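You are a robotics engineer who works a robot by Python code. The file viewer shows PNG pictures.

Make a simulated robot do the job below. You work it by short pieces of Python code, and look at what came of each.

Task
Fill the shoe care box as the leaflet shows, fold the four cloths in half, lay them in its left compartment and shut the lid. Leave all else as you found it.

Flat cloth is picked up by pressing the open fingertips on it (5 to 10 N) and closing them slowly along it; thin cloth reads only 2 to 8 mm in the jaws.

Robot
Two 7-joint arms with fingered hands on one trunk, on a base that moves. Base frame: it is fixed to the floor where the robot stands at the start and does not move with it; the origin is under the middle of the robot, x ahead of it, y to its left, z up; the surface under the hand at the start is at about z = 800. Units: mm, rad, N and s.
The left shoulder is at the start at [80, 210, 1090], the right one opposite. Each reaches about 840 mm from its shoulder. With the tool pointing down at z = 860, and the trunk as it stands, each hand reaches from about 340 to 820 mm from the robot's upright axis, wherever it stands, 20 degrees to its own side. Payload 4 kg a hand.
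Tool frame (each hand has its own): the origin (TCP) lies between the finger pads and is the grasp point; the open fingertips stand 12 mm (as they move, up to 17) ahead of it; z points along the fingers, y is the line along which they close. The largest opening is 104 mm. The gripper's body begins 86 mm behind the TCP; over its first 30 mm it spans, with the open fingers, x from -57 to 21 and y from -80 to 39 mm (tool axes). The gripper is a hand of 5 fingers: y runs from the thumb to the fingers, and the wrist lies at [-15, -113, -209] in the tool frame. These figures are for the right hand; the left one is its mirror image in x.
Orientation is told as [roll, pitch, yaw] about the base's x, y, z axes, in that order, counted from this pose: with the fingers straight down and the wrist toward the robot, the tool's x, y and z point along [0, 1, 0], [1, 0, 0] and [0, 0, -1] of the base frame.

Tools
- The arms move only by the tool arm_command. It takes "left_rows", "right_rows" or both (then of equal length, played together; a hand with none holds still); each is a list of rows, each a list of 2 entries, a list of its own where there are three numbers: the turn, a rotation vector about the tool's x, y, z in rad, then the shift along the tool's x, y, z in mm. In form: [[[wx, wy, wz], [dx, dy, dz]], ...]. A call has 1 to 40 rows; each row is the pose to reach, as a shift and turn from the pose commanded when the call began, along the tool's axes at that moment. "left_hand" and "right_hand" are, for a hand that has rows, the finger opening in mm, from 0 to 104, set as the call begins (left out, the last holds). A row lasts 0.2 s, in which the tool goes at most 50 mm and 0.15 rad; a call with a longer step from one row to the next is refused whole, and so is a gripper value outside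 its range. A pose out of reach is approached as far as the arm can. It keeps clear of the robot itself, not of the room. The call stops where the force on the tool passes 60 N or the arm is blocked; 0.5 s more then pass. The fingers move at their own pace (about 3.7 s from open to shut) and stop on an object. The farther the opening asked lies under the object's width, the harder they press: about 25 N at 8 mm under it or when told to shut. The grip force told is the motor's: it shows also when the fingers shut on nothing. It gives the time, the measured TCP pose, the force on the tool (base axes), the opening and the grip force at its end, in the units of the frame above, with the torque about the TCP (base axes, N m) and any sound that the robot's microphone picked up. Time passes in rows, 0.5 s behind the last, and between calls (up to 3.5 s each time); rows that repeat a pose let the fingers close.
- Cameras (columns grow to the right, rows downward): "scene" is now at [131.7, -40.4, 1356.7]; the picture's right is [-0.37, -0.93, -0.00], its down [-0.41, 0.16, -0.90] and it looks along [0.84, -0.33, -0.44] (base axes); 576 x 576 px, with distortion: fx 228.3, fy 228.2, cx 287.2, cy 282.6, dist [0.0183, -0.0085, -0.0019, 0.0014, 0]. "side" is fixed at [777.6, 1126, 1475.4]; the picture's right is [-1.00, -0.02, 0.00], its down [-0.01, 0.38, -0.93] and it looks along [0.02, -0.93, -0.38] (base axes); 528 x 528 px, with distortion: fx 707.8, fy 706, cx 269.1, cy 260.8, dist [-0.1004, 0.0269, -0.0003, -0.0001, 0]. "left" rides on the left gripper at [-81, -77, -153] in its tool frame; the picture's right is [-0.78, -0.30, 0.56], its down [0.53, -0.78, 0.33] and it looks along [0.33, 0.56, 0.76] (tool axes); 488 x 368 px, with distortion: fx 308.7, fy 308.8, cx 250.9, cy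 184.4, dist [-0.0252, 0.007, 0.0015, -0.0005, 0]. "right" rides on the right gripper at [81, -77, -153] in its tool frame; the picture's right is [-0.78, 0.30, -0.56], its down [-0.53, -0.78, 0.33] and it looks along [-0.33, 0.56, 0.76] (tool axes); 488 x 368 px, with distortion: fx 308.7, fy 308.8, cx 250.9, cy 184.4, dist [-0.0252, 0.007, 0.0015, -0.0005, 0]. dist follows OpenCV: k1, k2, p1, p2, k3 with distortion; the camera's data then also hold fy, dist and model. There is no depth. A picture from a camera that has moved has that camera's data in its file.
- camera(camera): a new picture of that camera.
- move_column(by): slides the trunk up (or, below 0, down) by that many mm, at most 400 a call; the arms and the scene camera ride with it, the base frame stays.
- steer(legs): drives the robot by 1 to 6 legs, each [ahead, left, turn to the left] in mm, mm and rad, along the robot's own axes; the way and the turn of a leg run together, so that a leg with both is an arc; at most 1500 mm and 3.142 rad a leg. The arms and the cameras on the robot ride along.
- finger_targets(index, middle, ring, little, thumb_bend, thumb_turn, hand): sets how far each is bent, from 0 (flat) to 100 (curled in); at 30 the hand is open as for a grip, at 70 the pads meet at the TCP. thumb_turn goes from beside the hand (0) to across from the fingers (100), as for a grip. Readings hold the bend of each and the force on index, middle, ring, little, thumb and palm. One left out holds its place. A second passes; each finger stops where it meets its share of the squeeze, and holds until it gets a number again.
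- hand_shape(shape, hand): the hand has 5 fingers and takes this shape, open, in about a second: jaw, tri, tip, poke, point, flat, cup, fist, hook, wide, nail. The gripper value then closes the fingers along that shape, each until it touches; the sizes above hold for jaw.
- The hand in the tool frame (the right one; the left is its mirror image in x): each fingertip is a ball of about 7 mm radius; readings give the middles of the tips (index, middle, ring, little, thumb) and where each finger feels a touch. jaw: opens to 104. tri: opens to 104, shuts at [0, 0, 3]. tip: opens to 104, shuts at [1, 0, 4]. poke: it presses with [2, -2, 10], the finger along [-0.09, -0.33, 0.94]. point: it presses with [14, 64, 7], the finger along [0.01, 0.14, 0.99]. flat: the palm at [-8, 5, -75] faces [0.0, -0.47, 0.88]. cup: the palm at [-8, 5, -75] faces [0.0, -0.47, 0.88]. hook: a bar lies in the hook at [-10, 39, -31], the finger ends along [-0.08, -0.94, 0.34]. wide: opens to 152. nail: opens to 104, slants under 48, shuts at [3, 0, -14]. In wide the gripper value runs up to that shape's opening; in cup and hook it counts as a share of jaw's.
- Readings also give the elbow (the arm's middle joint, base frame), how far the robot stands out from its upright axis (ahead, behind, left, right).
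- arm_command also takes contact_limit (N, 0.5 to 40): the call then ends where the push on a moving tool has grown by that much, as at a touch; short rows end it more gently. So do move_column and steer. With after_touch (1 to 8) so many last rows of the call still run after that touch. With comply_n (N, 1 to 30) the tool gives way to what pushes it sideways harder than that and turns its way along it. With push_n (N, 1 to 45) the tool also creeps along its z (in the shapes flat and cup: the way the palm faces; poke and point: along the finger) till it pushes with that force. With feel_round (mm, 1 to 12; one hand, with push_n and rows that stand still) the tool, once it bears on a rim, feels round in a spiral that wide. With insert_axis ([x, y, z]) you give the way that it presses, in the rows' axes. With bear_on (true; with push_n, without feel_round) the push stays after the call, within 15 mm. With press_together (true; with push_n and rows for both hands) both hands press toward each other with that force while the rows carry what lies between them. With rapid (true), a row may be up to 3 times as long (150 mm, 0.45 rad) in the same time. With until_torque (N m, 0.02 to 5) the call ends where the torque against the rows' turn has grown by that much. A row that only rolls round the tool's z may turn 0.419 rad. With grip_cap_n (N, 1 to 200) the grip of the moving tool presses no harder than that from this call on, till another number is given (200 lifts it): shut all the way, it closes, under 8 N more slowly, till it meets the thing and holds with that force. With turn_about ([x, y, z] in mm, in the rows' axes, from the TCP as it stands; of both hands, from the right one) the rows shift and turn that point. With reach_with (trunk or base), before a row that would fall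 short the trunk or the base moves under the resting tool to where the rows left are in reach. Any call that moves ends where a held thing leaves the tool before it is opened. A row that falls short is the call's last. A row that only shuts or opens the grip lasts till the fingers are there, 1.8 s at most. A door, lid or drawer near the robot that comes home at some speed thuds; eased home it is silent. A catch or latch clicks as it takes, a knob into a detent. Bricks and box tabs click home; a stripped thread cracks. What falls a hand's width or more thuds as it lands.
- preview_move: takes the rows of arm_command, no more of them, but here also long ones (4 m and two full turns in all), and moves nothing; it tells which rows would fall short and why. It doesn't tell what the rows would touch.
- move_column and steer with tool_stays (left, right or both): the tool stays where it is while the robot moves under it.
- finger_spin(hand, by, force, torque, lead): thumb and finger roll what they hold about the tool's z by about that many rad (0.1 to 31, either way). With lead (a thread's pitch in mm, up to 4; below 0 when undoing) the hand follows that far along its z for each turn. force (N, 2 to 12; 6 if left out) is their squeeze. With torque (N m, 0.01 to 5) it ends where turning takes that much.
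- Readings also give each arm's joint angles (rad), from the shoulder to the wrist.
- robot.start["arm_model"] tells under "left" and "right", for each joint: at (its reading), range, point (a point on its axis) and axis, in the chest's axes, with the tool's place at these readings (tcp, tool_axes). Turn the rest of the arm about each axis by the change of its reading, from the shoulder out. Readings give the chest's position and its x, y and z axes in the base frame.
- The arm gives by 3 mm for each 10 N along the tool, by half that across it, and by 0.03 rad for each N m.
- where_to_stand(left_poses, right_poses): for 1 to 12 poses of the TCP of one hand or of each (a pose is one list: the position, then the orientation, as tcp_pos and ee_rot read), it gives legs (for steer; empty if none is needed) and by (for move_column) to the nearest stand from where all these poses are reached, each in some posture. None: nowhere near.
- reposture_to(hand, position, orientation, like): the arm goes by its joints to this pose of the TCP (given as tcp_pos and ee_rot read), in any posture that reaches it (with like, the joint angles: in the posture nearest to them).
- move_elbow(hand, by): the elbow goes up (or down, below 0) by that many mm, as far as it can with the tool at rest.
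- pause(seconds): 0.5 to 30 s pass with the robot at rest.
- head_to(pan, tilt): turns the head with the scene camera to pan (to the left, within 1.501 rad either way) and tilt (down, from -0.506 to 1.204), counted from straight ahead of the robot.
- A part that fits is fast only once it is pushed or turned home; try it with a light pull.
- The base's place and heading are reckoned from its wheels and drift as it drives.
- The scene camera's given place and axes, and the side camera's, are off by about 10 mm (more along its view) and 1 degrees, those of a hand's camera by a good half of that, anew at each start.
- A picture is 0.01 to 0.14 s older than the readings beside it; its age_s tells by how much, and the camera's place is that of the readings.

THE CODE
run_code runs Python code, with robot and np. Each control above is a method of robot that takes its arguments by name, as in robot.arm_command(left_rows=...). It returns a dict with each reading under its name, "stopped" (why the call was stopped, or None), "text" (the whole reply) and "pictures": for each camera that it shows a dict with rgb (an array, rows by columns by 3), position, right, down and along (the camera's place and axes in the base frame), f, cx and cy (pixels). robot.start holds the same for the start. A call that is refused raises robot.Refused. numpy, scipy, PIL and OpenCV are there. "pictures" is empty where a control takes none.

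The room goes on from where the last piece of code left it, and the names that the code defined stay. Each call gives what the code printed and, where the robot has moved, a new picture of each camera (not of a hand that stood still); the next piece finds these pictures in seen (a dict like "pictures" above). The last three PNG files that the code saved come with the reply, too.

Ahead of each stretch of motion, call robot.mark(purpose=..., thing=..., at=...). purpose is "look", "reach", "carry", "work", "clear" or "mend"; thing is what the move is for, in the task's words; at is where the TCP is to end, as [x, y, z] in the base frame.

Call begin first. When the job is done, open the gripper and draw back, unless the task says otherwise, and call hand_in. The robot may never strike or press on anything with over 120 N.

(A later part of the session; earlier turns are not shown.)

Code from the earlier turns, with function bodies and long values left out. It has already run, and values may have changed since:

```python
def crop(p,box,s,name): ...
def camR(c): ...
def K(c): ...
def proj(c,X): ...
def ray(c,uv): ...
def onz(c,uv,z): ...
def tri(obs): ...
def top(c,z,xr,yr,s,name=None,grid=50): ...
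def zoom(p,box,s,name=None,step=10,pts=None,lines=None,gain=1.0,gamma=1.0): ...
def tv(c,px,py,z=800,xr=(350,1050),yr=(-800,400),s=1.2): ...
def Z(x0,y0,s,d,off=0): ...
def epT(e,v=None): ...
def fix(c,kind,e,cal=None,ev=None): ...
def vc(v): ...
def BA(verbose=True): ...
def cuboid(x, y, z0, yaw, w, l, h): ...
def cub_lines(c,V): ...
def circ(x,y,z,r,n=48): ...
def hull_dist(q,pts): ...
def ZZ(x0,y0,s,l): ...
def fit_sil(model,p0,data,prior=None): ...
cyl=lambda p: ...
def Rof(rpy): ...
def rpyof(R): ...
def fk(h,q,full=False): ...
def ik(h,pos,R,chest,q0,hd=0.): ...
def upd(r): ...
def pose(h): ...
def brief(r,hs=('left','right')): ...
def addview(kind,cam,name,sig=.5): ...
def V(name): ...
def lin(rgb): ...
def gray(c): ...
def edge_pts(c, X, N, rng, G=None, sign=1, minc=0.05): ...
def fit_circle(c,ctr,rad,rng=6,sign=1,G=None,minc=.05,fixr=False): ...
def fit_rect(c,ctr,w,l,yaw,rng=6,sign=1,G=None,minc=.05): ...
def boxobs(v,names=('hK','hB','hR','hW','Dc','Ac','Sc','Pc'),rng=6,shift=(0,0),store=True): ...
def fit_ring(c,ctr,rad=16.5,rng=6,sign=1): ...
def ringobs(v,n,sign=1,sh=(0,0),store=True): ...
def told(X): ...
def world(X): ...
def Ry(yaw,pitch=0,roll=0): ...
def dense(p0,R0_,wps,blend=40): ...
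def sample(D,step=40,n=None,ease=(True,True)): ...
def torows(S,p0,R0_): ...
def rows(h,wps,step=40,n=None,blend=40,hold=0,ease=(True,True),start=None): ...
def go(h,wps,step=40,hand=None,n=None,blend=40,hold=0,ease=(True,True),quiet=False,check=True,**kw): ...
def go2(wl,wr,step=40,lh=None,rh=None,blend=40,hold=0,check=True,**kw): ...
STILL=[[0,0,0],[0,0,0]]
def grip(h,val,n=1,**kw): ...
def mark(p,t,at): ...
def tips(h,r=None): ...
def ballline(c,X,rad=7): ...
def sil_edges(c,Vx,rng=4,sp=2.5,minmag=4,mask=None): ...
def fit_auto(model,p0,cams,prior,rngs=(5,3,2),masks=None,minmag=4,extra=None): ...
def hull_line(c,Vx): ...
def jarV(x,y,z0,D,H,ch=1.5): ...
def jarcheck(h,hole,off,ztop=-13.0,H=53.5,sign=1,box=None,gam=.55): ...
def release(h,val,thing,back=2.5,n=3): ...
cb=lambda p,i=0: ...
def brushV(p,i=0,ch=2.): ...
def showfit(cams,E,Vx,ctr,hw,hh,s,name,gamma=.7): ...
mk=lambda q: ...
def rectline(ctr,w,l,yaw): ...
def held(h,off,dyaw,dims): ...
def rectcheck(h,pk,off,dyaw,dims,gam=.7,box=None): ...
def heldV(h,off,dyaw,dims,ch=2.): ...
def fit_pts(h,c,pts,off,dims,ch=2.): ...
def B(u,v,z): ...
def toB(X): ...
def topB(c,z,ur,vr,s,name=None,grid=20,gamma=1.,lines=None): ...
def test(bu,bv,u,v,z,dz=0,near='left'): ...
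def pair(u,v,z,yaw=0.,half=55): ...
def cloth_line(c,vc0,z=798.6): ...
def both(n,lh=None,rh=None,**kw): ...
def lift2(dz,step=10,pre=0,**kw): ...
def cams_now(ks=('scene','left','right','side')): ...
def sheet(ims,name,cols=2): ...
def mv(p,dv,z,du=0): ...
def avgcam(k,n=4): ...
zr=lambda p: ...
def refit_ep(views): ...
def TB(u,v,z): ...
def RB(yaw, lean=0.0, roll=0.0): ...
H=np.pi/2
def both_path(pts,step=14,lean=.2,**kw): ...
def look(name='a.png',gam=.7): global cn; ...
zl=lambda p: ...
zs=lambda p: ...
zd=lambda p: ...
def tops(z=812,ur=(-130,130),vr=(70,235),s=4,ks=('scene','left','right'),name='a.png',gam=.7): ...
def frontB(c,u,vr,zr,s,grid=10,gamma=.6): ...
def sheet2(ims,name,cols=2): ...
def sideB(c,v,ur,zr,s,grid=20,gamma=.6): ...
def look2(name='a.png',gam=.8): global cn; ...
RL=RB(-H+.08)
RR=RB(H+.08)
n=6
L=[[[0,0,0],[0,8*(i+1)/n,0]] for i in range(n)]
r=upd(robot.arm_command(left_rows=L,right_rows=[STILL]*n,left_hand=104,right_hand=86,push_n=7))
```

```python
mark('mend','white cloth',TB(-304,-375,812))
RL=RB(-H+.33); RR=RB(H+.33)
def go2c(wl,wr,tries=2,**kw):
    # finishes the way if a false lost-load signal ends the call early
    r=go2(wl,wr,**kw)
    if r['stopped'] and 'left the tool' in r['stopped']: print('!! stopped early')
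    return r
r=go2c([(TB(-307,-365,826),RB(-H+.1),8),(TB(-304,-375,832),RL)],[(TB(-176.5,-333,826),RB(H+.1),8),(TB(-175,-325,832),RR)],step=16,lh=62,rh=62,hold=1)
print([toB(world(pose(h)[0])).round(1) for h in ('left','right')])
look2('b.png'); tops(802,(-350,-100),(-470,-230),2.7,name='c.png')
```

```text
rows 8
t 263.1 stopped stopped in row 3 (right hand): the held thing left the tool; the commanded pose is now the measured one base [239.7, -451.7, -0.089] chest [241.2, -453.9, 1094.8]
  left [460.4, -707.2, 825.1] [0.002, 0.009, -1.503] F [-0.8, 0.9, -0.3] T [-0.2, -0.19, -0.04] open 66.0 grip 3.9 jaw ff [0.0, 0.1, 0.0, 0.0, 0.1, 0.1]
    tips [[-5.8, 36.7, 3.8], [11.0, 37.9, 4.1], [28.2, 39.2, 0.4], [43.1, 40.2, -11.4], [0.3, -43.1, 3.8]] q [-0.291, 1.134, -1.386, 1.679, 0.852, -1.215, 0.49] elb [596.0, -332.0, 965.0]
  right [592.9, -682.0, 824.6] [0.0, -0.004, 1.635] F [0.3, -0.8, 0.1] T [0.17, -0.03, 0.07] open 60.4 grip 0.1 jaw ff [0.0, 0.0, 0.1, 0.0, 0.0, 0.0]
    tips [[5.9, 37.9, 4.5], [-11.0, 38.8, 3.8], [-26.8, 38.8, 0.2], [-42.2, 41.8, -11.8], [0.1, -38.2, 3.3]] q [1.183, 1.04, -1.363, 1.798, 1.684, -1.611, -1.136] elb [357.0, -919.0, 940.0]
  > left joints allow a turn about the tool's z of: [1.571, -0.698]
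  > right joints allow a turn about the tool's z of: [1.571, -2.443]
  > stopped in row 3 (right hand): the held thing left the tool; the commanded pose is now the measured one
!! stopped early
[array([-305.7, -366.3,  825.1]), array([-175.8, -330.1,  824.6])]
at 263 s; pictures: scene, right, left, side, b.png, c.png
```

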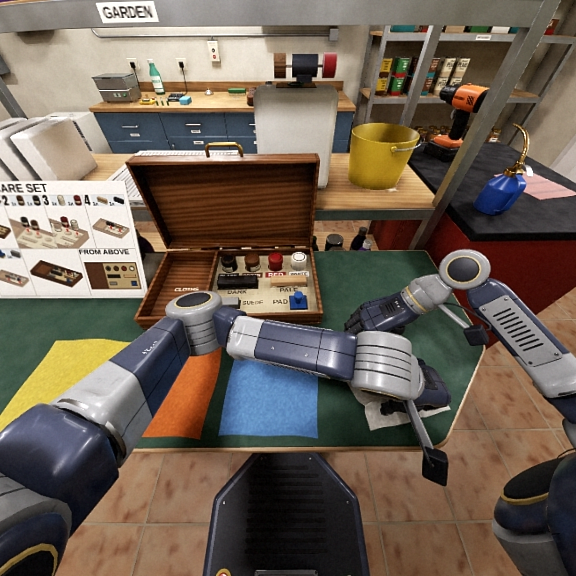

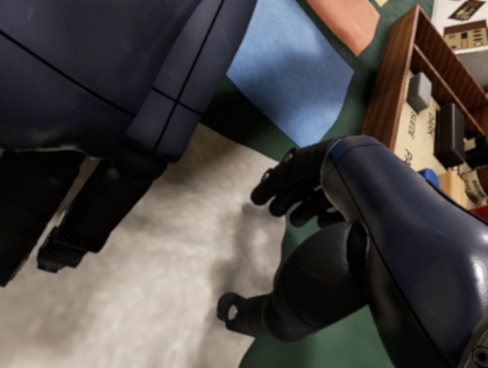

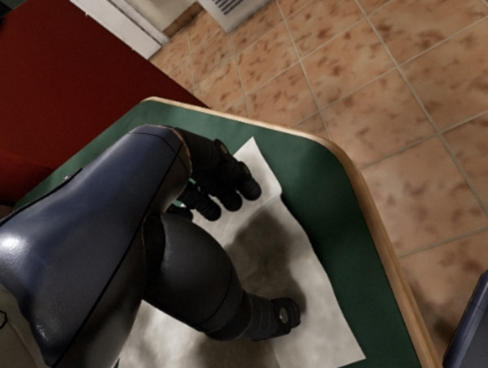

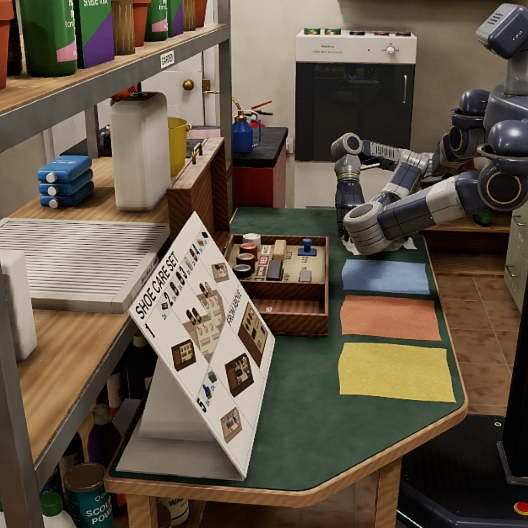

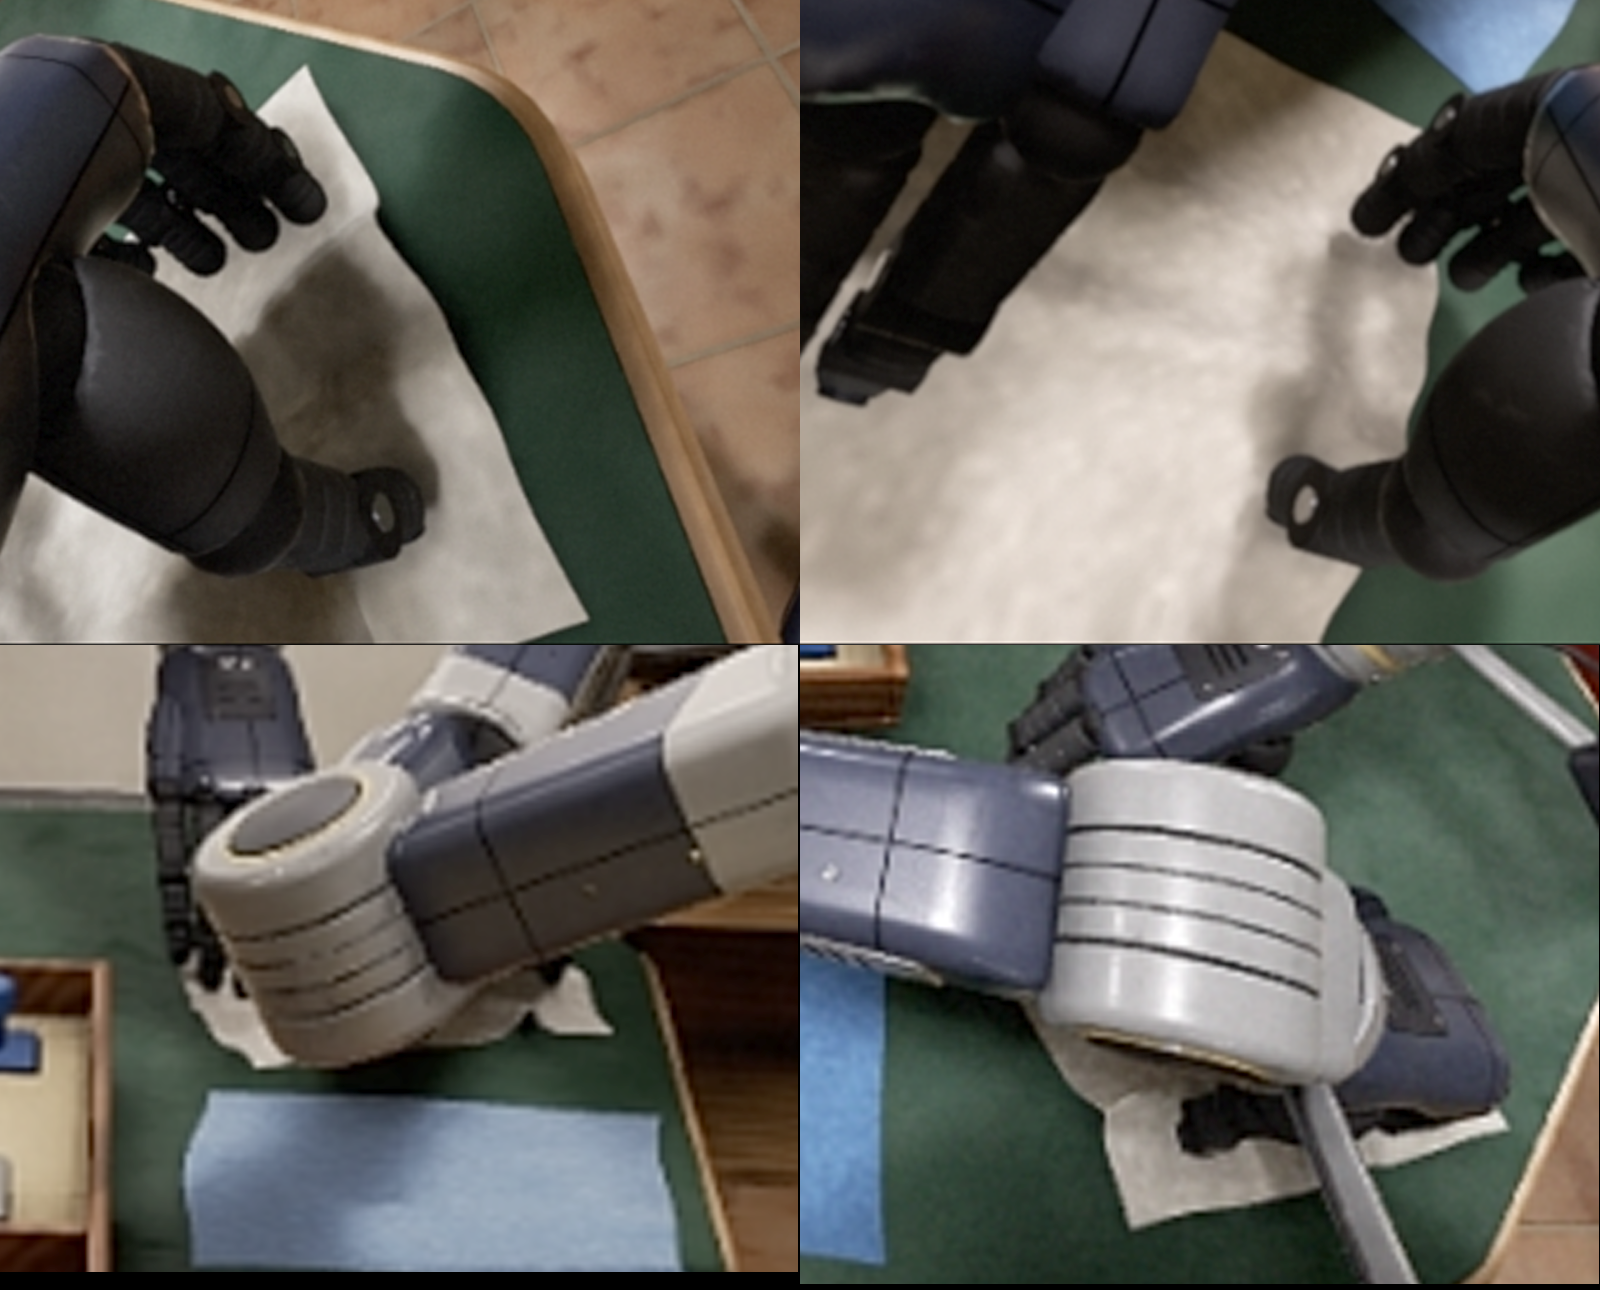

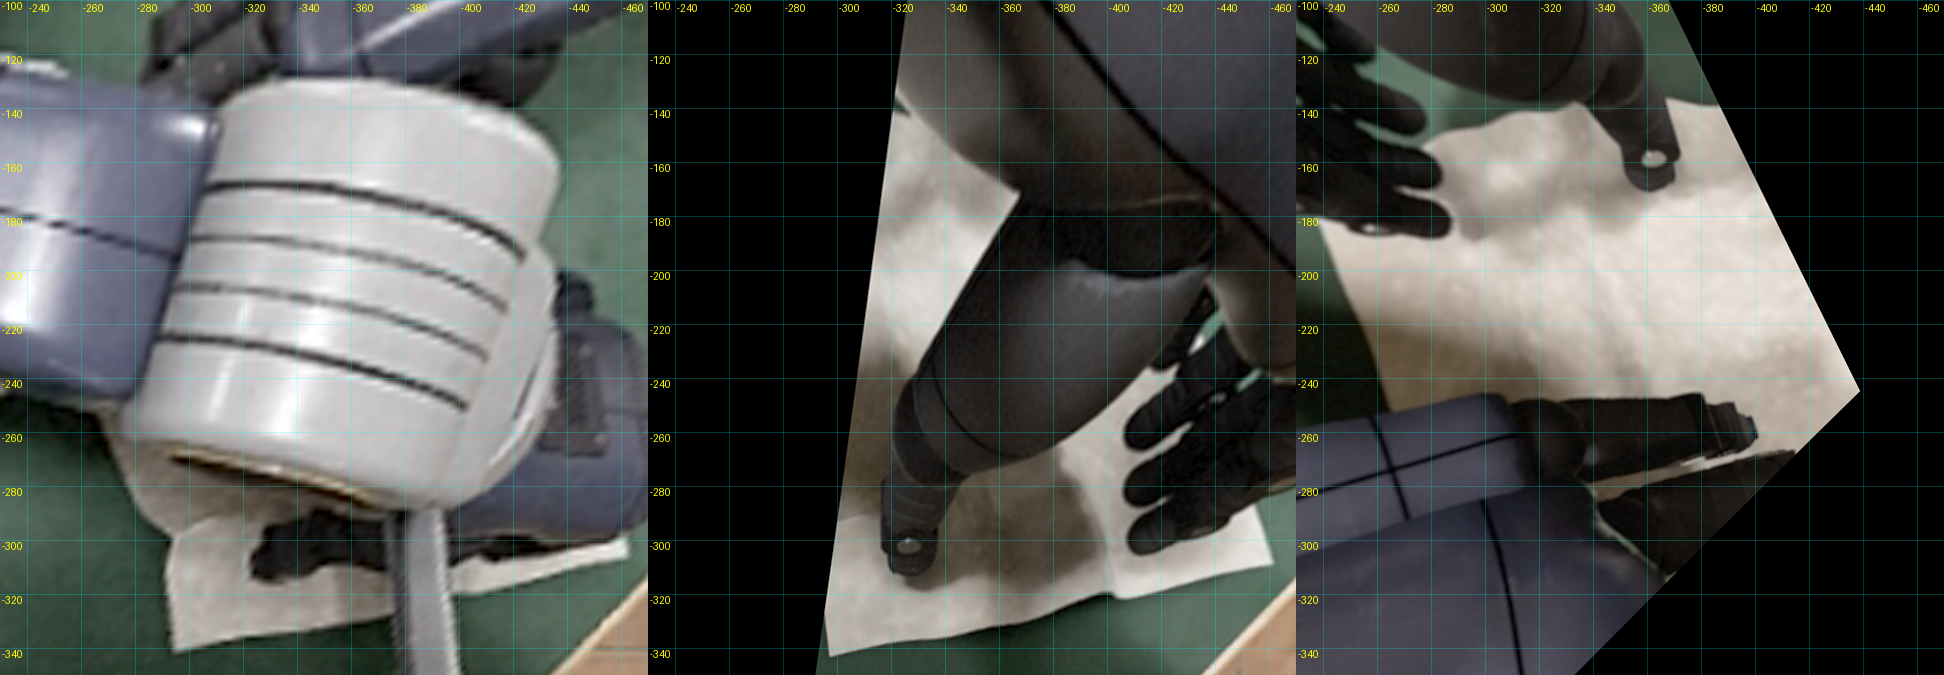

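```python
mark('mend','white cloth',TB(-305,-373,812))
r=go2c([(TB(-305,-373,826),RL,6),(TB(-305,-373,814),RL)],[(TB(-175,-325,826),RR,6),(TB(-175,-325,814),RR)],step=14,lh=48,rh=56)
both(3,push_n=9)
print([toB(world(pose(h)[0])).round(1) for h in ('left','right')])
look2('b.png'); tops(802,(-350,-100),(-470,-230),2.7,name='c.png')
```

```text
rows 8
t 265.1 stopped None base [239.7, -451.8, -0.089] chest [241.2, -454.0, 1094.9]
  left [460.6, -713.8, 813.7] [0.0, 0.002, -1.328] F [-0.2, -0.9, 0.8] T [0.12, -0.01, -0.15] open 48.2 grip 0.0 jaw ff [0.0, 0.0, 0.1, 0.0, 0.0, 0.0]
    tips [[-5.8, 30.6, 4.2], [10.8, 31.0, 3.9], [27.6, 32.7, 0.5], [43.5, 34.0, -11.3], [0.3, -31.5, 3.7]] q [-0.34, 1.094, -1.395, 1.674, 0.695, -1.271, 0.703] elb [587.0, -342.0, 954.0]
  right [594.4, -676.8, 813.6] [-0.002, -0.002, 1.815] F [-0.9, 0.3, 3.0] T [-0.21, -0.13, 0.14] open 55.2 grip 0.1 jaw ff [0.1, 0.0, 0.0, 0.1, 0.0, 0.0]
    tips [[5.3, 35.1, 3.7], [-11.8, 34.1, 3.2], [-26.4, 35.2, 0.5], [-42.3, 36.8, -11.7], [-0.5, -34.1, 4.2]] q [1.103, 1.044, -1.372, 1.726, 1.702, -1.665, -1.288] elb [377.0, -915.0, 941.0]
  > left joints allow a turn about the tool's z of: [1.745, -0.524]
  > right joints allow a turn about the tool's z of: [1.745, -2.269]
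t 265.9 stopped None base [239.7, -451.7, -0.089] chest [240.5, -452.9, 1095.2]
  left [460.4, -714.0, 811.7] [-0.002, -0.003, -1.328] F [0.1, 0.2, 11.3] T [0.11, 0.01, -0.07] open 48.4 grip 0.1 jaw ff [0.0, 0.0, 0.0, 0.0, 0.0, 0.1]
    tips [[-5.8, 30.6, 4.2], [10.8, 31.0, 3.9], [27.6, 32.7, 0.5], [43.5, 34.0, -11.3], [0.3, -31.5, 3.7]] q [-0.339, 1.086, -1.398, 1.67, 0.686, -1.262, 0.702] elb [586.0, -341.0, 953.0]
  right [593.9, -676.3, 812.1] [-0.005, -0.003, 1.815] F [-1.0, 0.5, 5.8] T [-0.05, -0.26, 0.08] open 55.2 grip 0.0 jaw ff [0.0, 0.0, 0.0, 0.1, 0.0, 0.1]
    tips [[5.3, 35.1, 3.7], [-11.8, 34.1, 3.2], [-26.4, 35.2, 0.5], [-42.3, 36.8, -11.7], [-0.1, -35.9, 2.8]] q [1.107, 1.037, -1.375, 1.724, 1.696, -1.663, -1.295] elb [376.0, -914.0, 939.0]
  > left joints allow a turn about the tool's z of: [1.571, -0.698]
  > right joints allow a turn about the tool's z of: [1.745, -2.269]
[array([-305.1, -373.1,  811.7]), array([-175.3, -324.3,  812.1])]
at 266 s; pictures: scene, right, left, side, b.png, c.png
```

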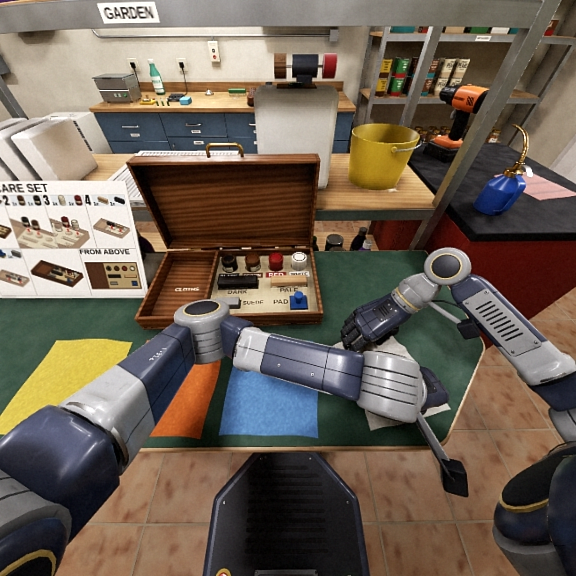

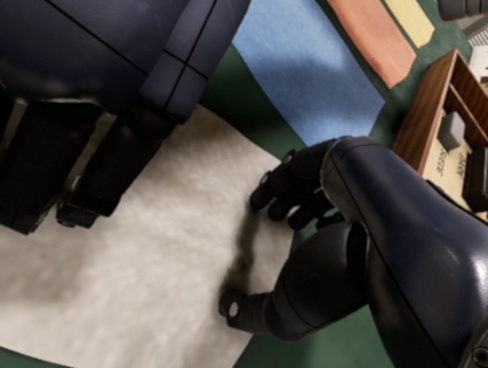

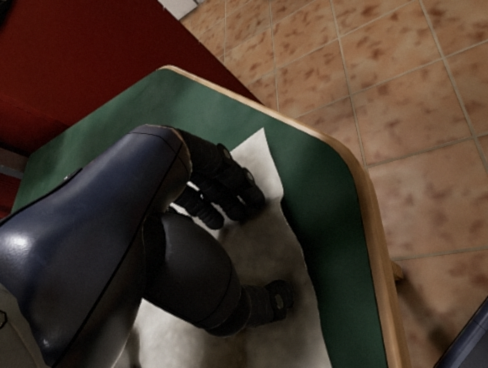

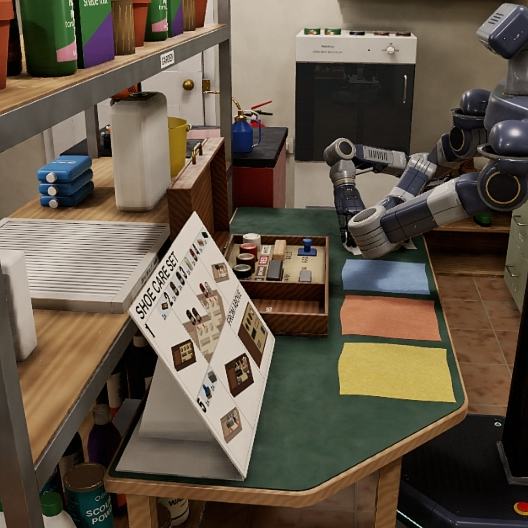

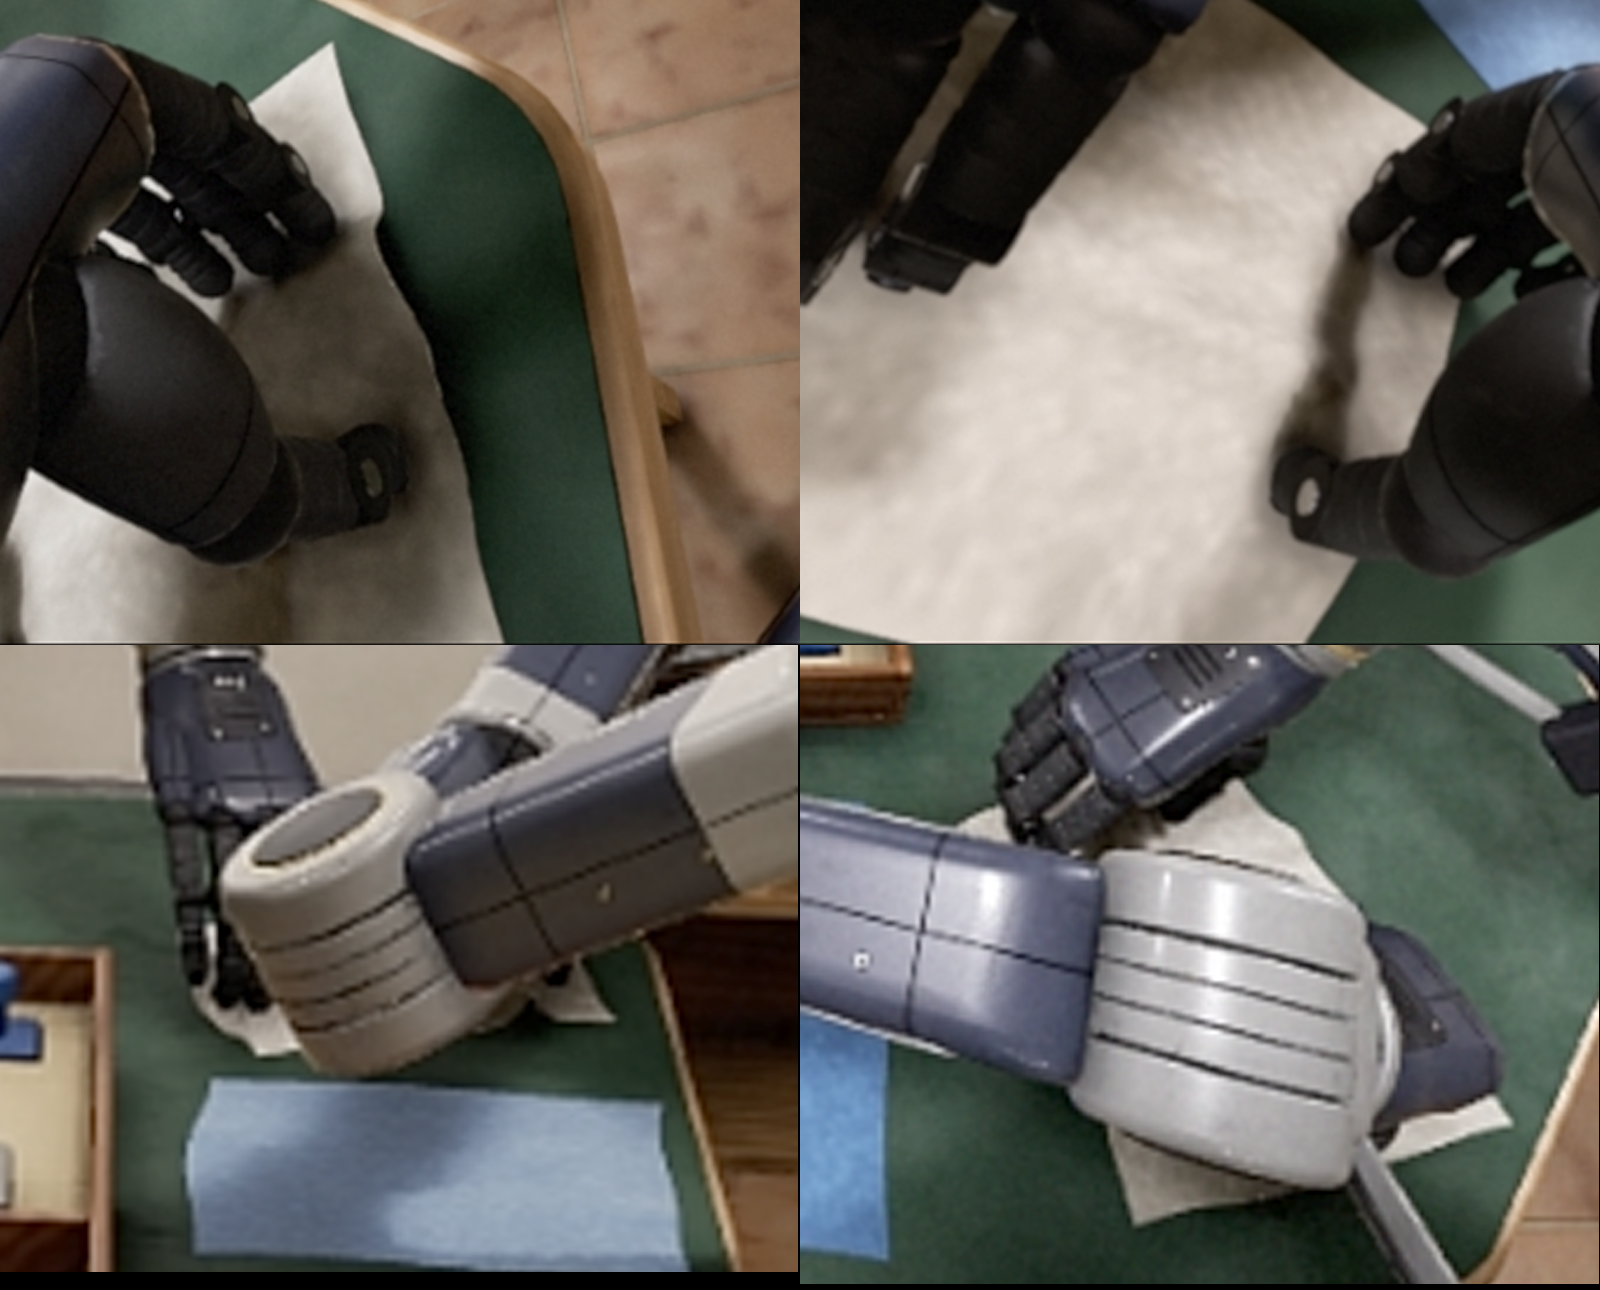

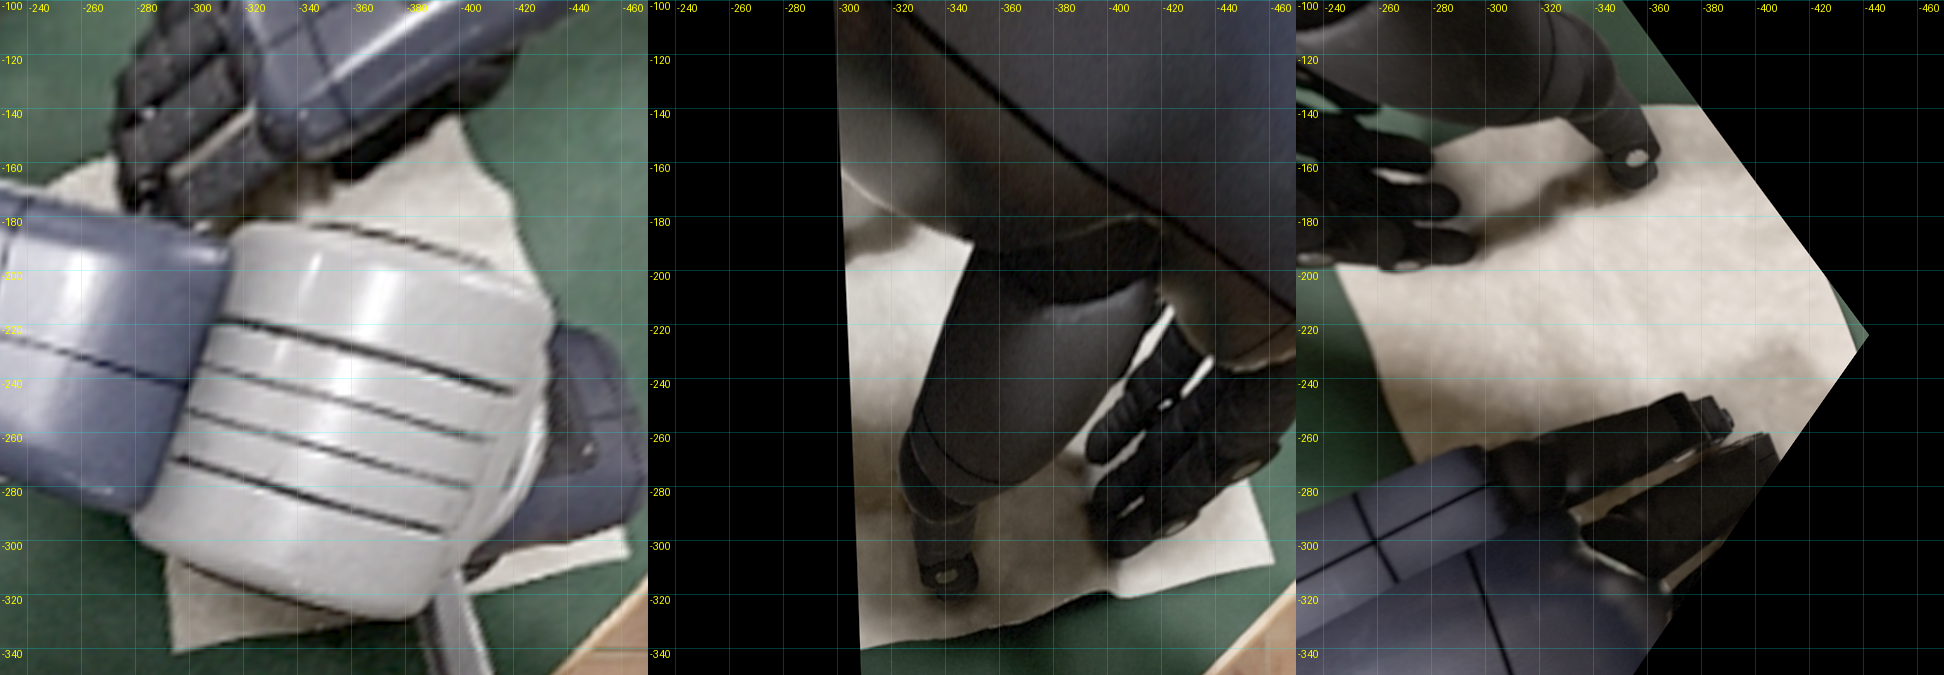

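```python
both(6,lh=14,rh=14,push_n=8,grip_cap_n=20)
look2('b.png'); tops(802,(-350,-100),(-470,-230),2.7,name='c.png')
```

```text
t 268.9 stopped None base [239.7, -451.7, -0.089] chest [240.6, -453.2, 1094.9]
  left [461.6, -715.4, 811.8] [-0.002, -0.01, -1.323] F [1.5, -2.0, 8.5] T [-0.21, -0.07, -0.12] open 6.8 grip 0.7 jaw ff [0.0, 0.0, 0.0, 0.1, 0.0, 0.1]
    tips [[-5.8, 11.5, 4.3], [11.0, 7.9, 3.1], [27.4, 4.8, 0.8], [42.6, 5.7, -11.4], [-0.6, -10.0, 2.8]] q [-0.337, 1.082, -1.396, 1.672, 0.675, -1.258, 0.705] elb [585.0, -341.0, 951.0]
  right [593.6, -675.2, 812.0] [-0.004, -0.003, 1.819] F [-2.9, 2.0, 7.7] T [0.06, -0.39, 0.04] open 9.6 grip 1.2 jaw ff [0.1, 0.0, 0.0, 0.0, 0.1, 0.0]
    tips [[6.4, 16.0, 3.9], [-10.2, 8.9, 4.1], [-27.1, 7.8, 0.8], [-43.2, 9.9, -12.3], [0.6, -9.2, 1.6]] q [1.103, 1.037, -1.375, 1.724, 1.696, -1.663, -1.293] elb [377.0, -914.0, 939.0]
  > left joints allow a turn about the tool's z of: [1.571, -0.524]
  > right joints allow a turn about the tool's z of: [1.745, -2.269]
at 269 s; pictures: scene, right, left, side, b.png, c.png
```

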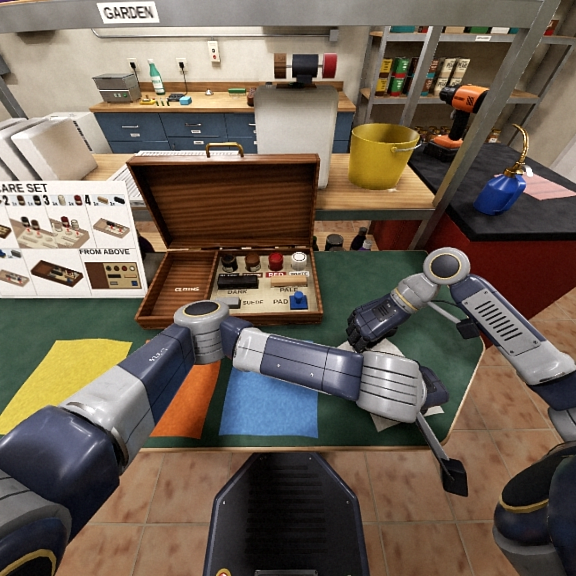

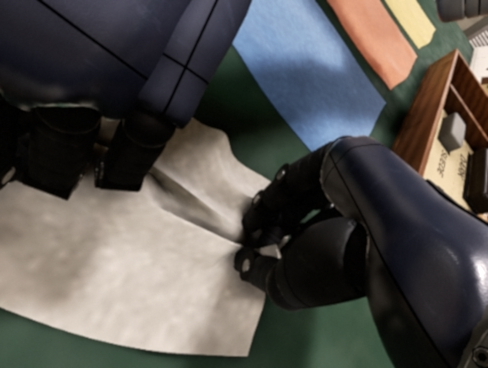

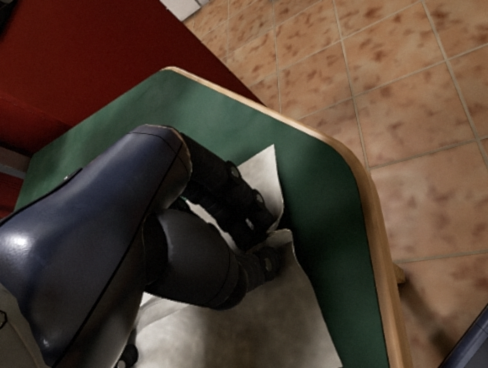

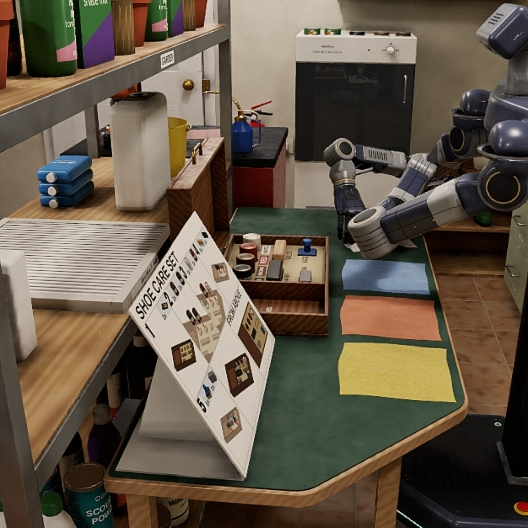

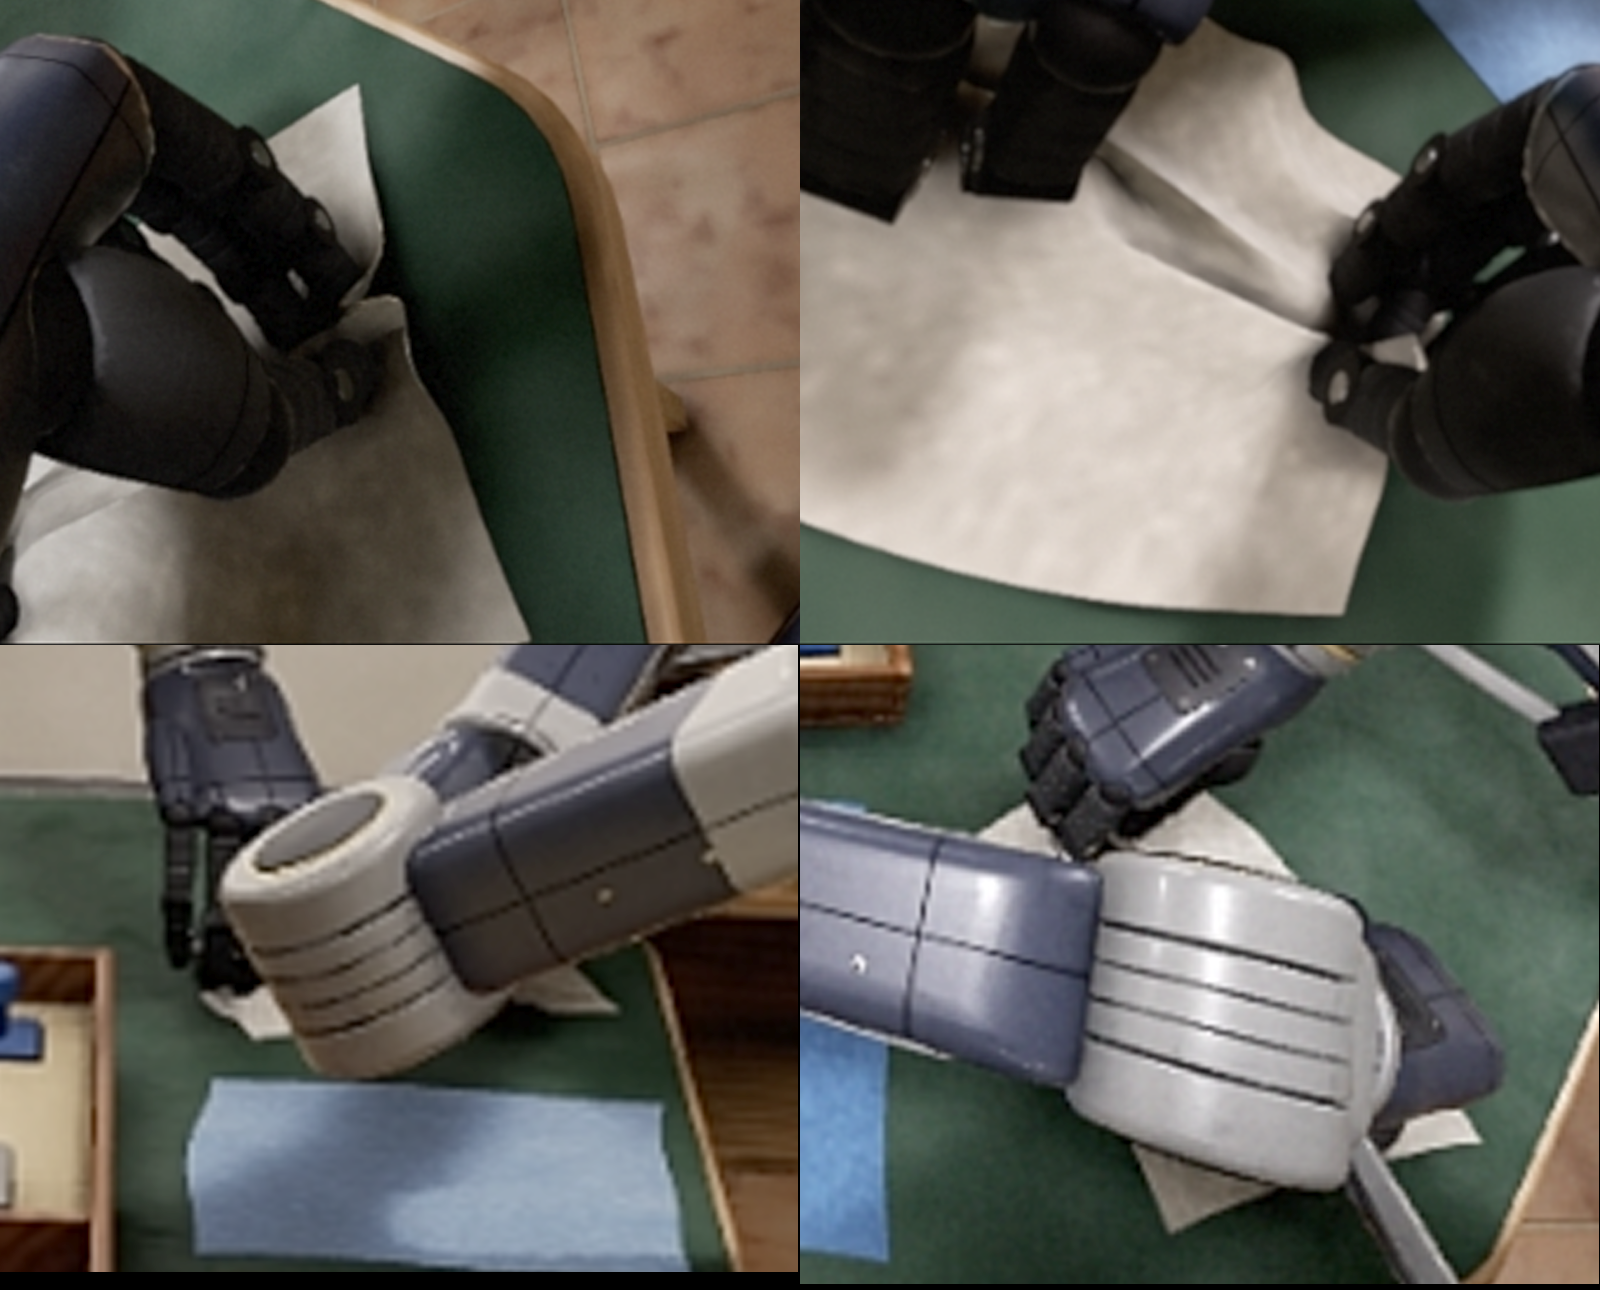

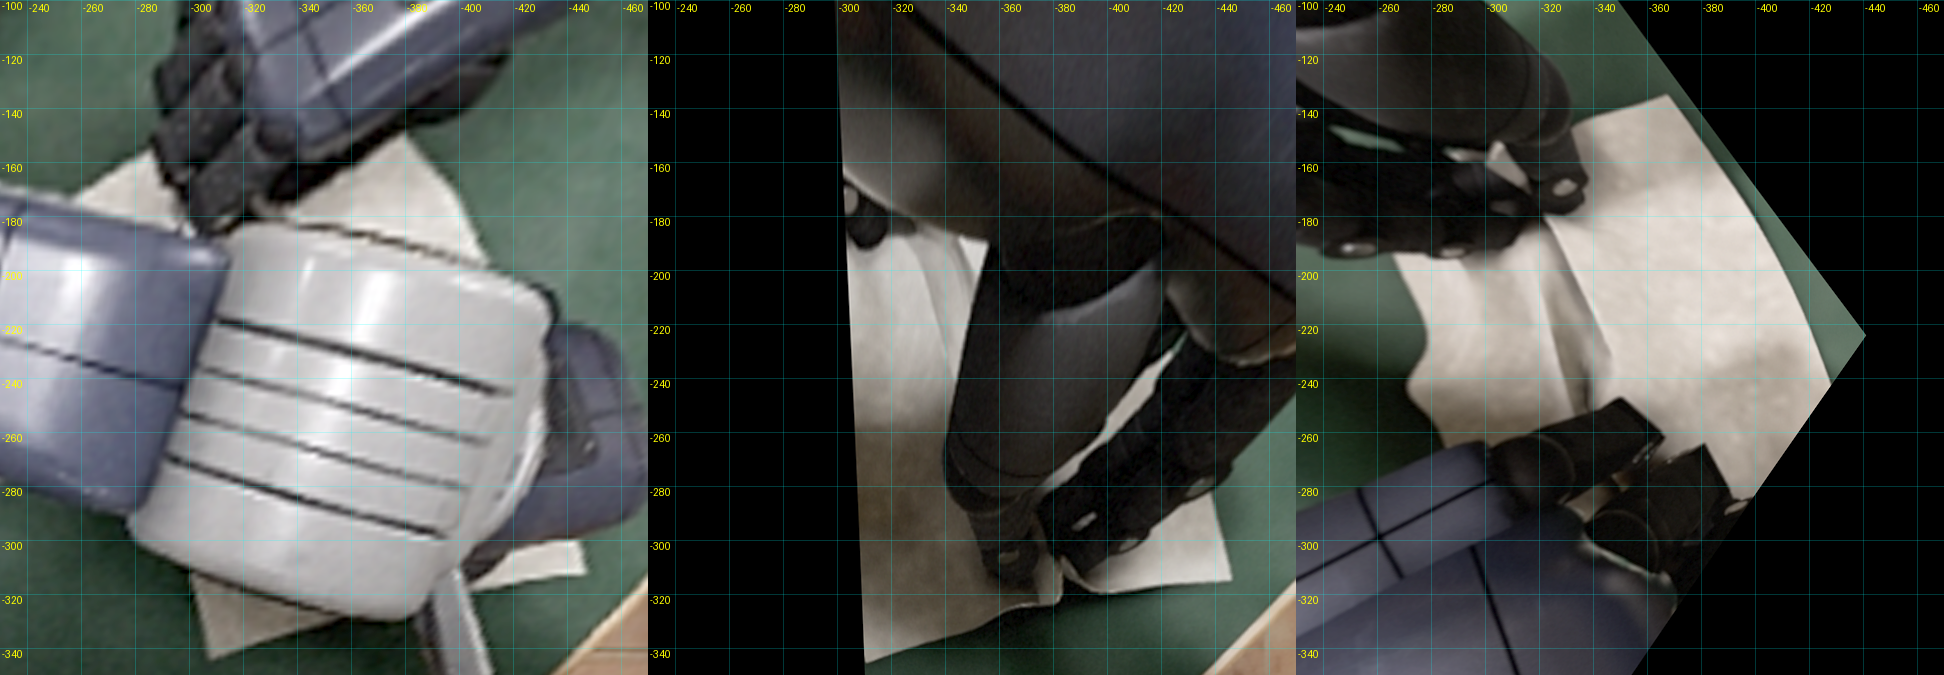

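```python
both(3,lh=0,rh=0,push_n=5,grip_cap_n=20)
mark('mend','white cloth',TB(-305,-373,930))
lift2(30,7)
look2('b.png')
```

```text
t 270.2 stopped None base [239.7, -451.8, -0.089] chest [240.8, -453.9, 1094.9]
  left [461.7, -714.8, 811.5] [0.002, -0.007, -1.323] F [1.9, -1.1, 4.4] T [-0.22, -0.18, -0.09] open 3.2 grip 20.0 jaw ff [0.1, 0.1, 0.1, 0.1, 0.0, 0.0]
    tips [[-6.9, 8.0, 3.9], [9.8, 6.5, 4.1], [27.9, 2.0, 1.0], [44.1, 4.3, -12.4], [0.1, -3.7, 0.3]] q [-0.337, 1.084, -1.396, 1.674, 0.677, -1.264, 0.705] elb [585.0, -341.0, 952.0]
  right [593.7, -677.1, 813.5] [0.0, -0.002, 1.817] F [-2.7, -1.7, 7.7] T [0.05, -0.26, 0.03] open 6.4 grip 20.1 jaw ff [0.1, 0.0, 0.0, 0.0, 0.1, 0.0]
    tips [[6.0, 12.1, 2.7], [-11.6, 9.3, 5.4], [-26.7, 6.9, 1.1], [-43.6, 8.7, -11.8], [1.9, -2.2, -0.1]] q [1.101, 1.042, -1.37, 1.724, 1.7, -1.67, -1.288] elb [377.0, -914.0, 940.0]
  > left joints allow a turn about the tool's z of: [1.571, -0.524]
  > right joints allow a turn about the tool's z of: [1.745, -2.269]
t 272.0 stopped None base [239.7, -451.7, -0.089] chest [241.3, -453.9, 1094.9]
  left [460.0, -713.9, 838.8] [0.0, -0.002, -1.326] F [-1.3, -0.5, -1.9] T [-0.08, -0.22, -0.04] open 3.0 grip 20.5 jaw ff [0.0, 0.0, 0.0, 0.0, 0.0, 0.0]
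    tips [[-5.5, 7.7, 3.4], [11.3, 5.8, 3.9], [27.9, 2.0, 1.0], [44.1, 4.3, -12.4], [2.3, -3.4, -0.2]] q [-0.356, 1.133, -1.34, 1.695, 0.733, -1.33, 0.702] elb [589.0, -349.0, 964.0]
  right [593.9, -676.7, 842.2] [-0.002, 0.0, 1.817] F [-0.5, -1.6, 0.5] T [0.19, -0.19, -0.15] open 2.8 grip 20.2 jaw ff [0.0, 0.1, 0.0, 0.0, 0.0, 0.1]
    tips [[6.4, 14.3, 4.1], [-11.4, 5.1, 3.7], [-26.6, 4.8, 0.6], [-41.8, 6.1, -11.9], [2.9, 0.3, -0.3]] q [1.079, 1.089, -1.304, 1.747, 1.754, -1.707, -1.229] elb [386.0, -918.0, 951.0]
  > left joints allow a turn about the tool's z of: [1.571, -0.524]
  > right joints allow a turn about the tool's z of: [1.745, -2.269]
at 273 s; pictures: scene, right, left, side, b.png
```

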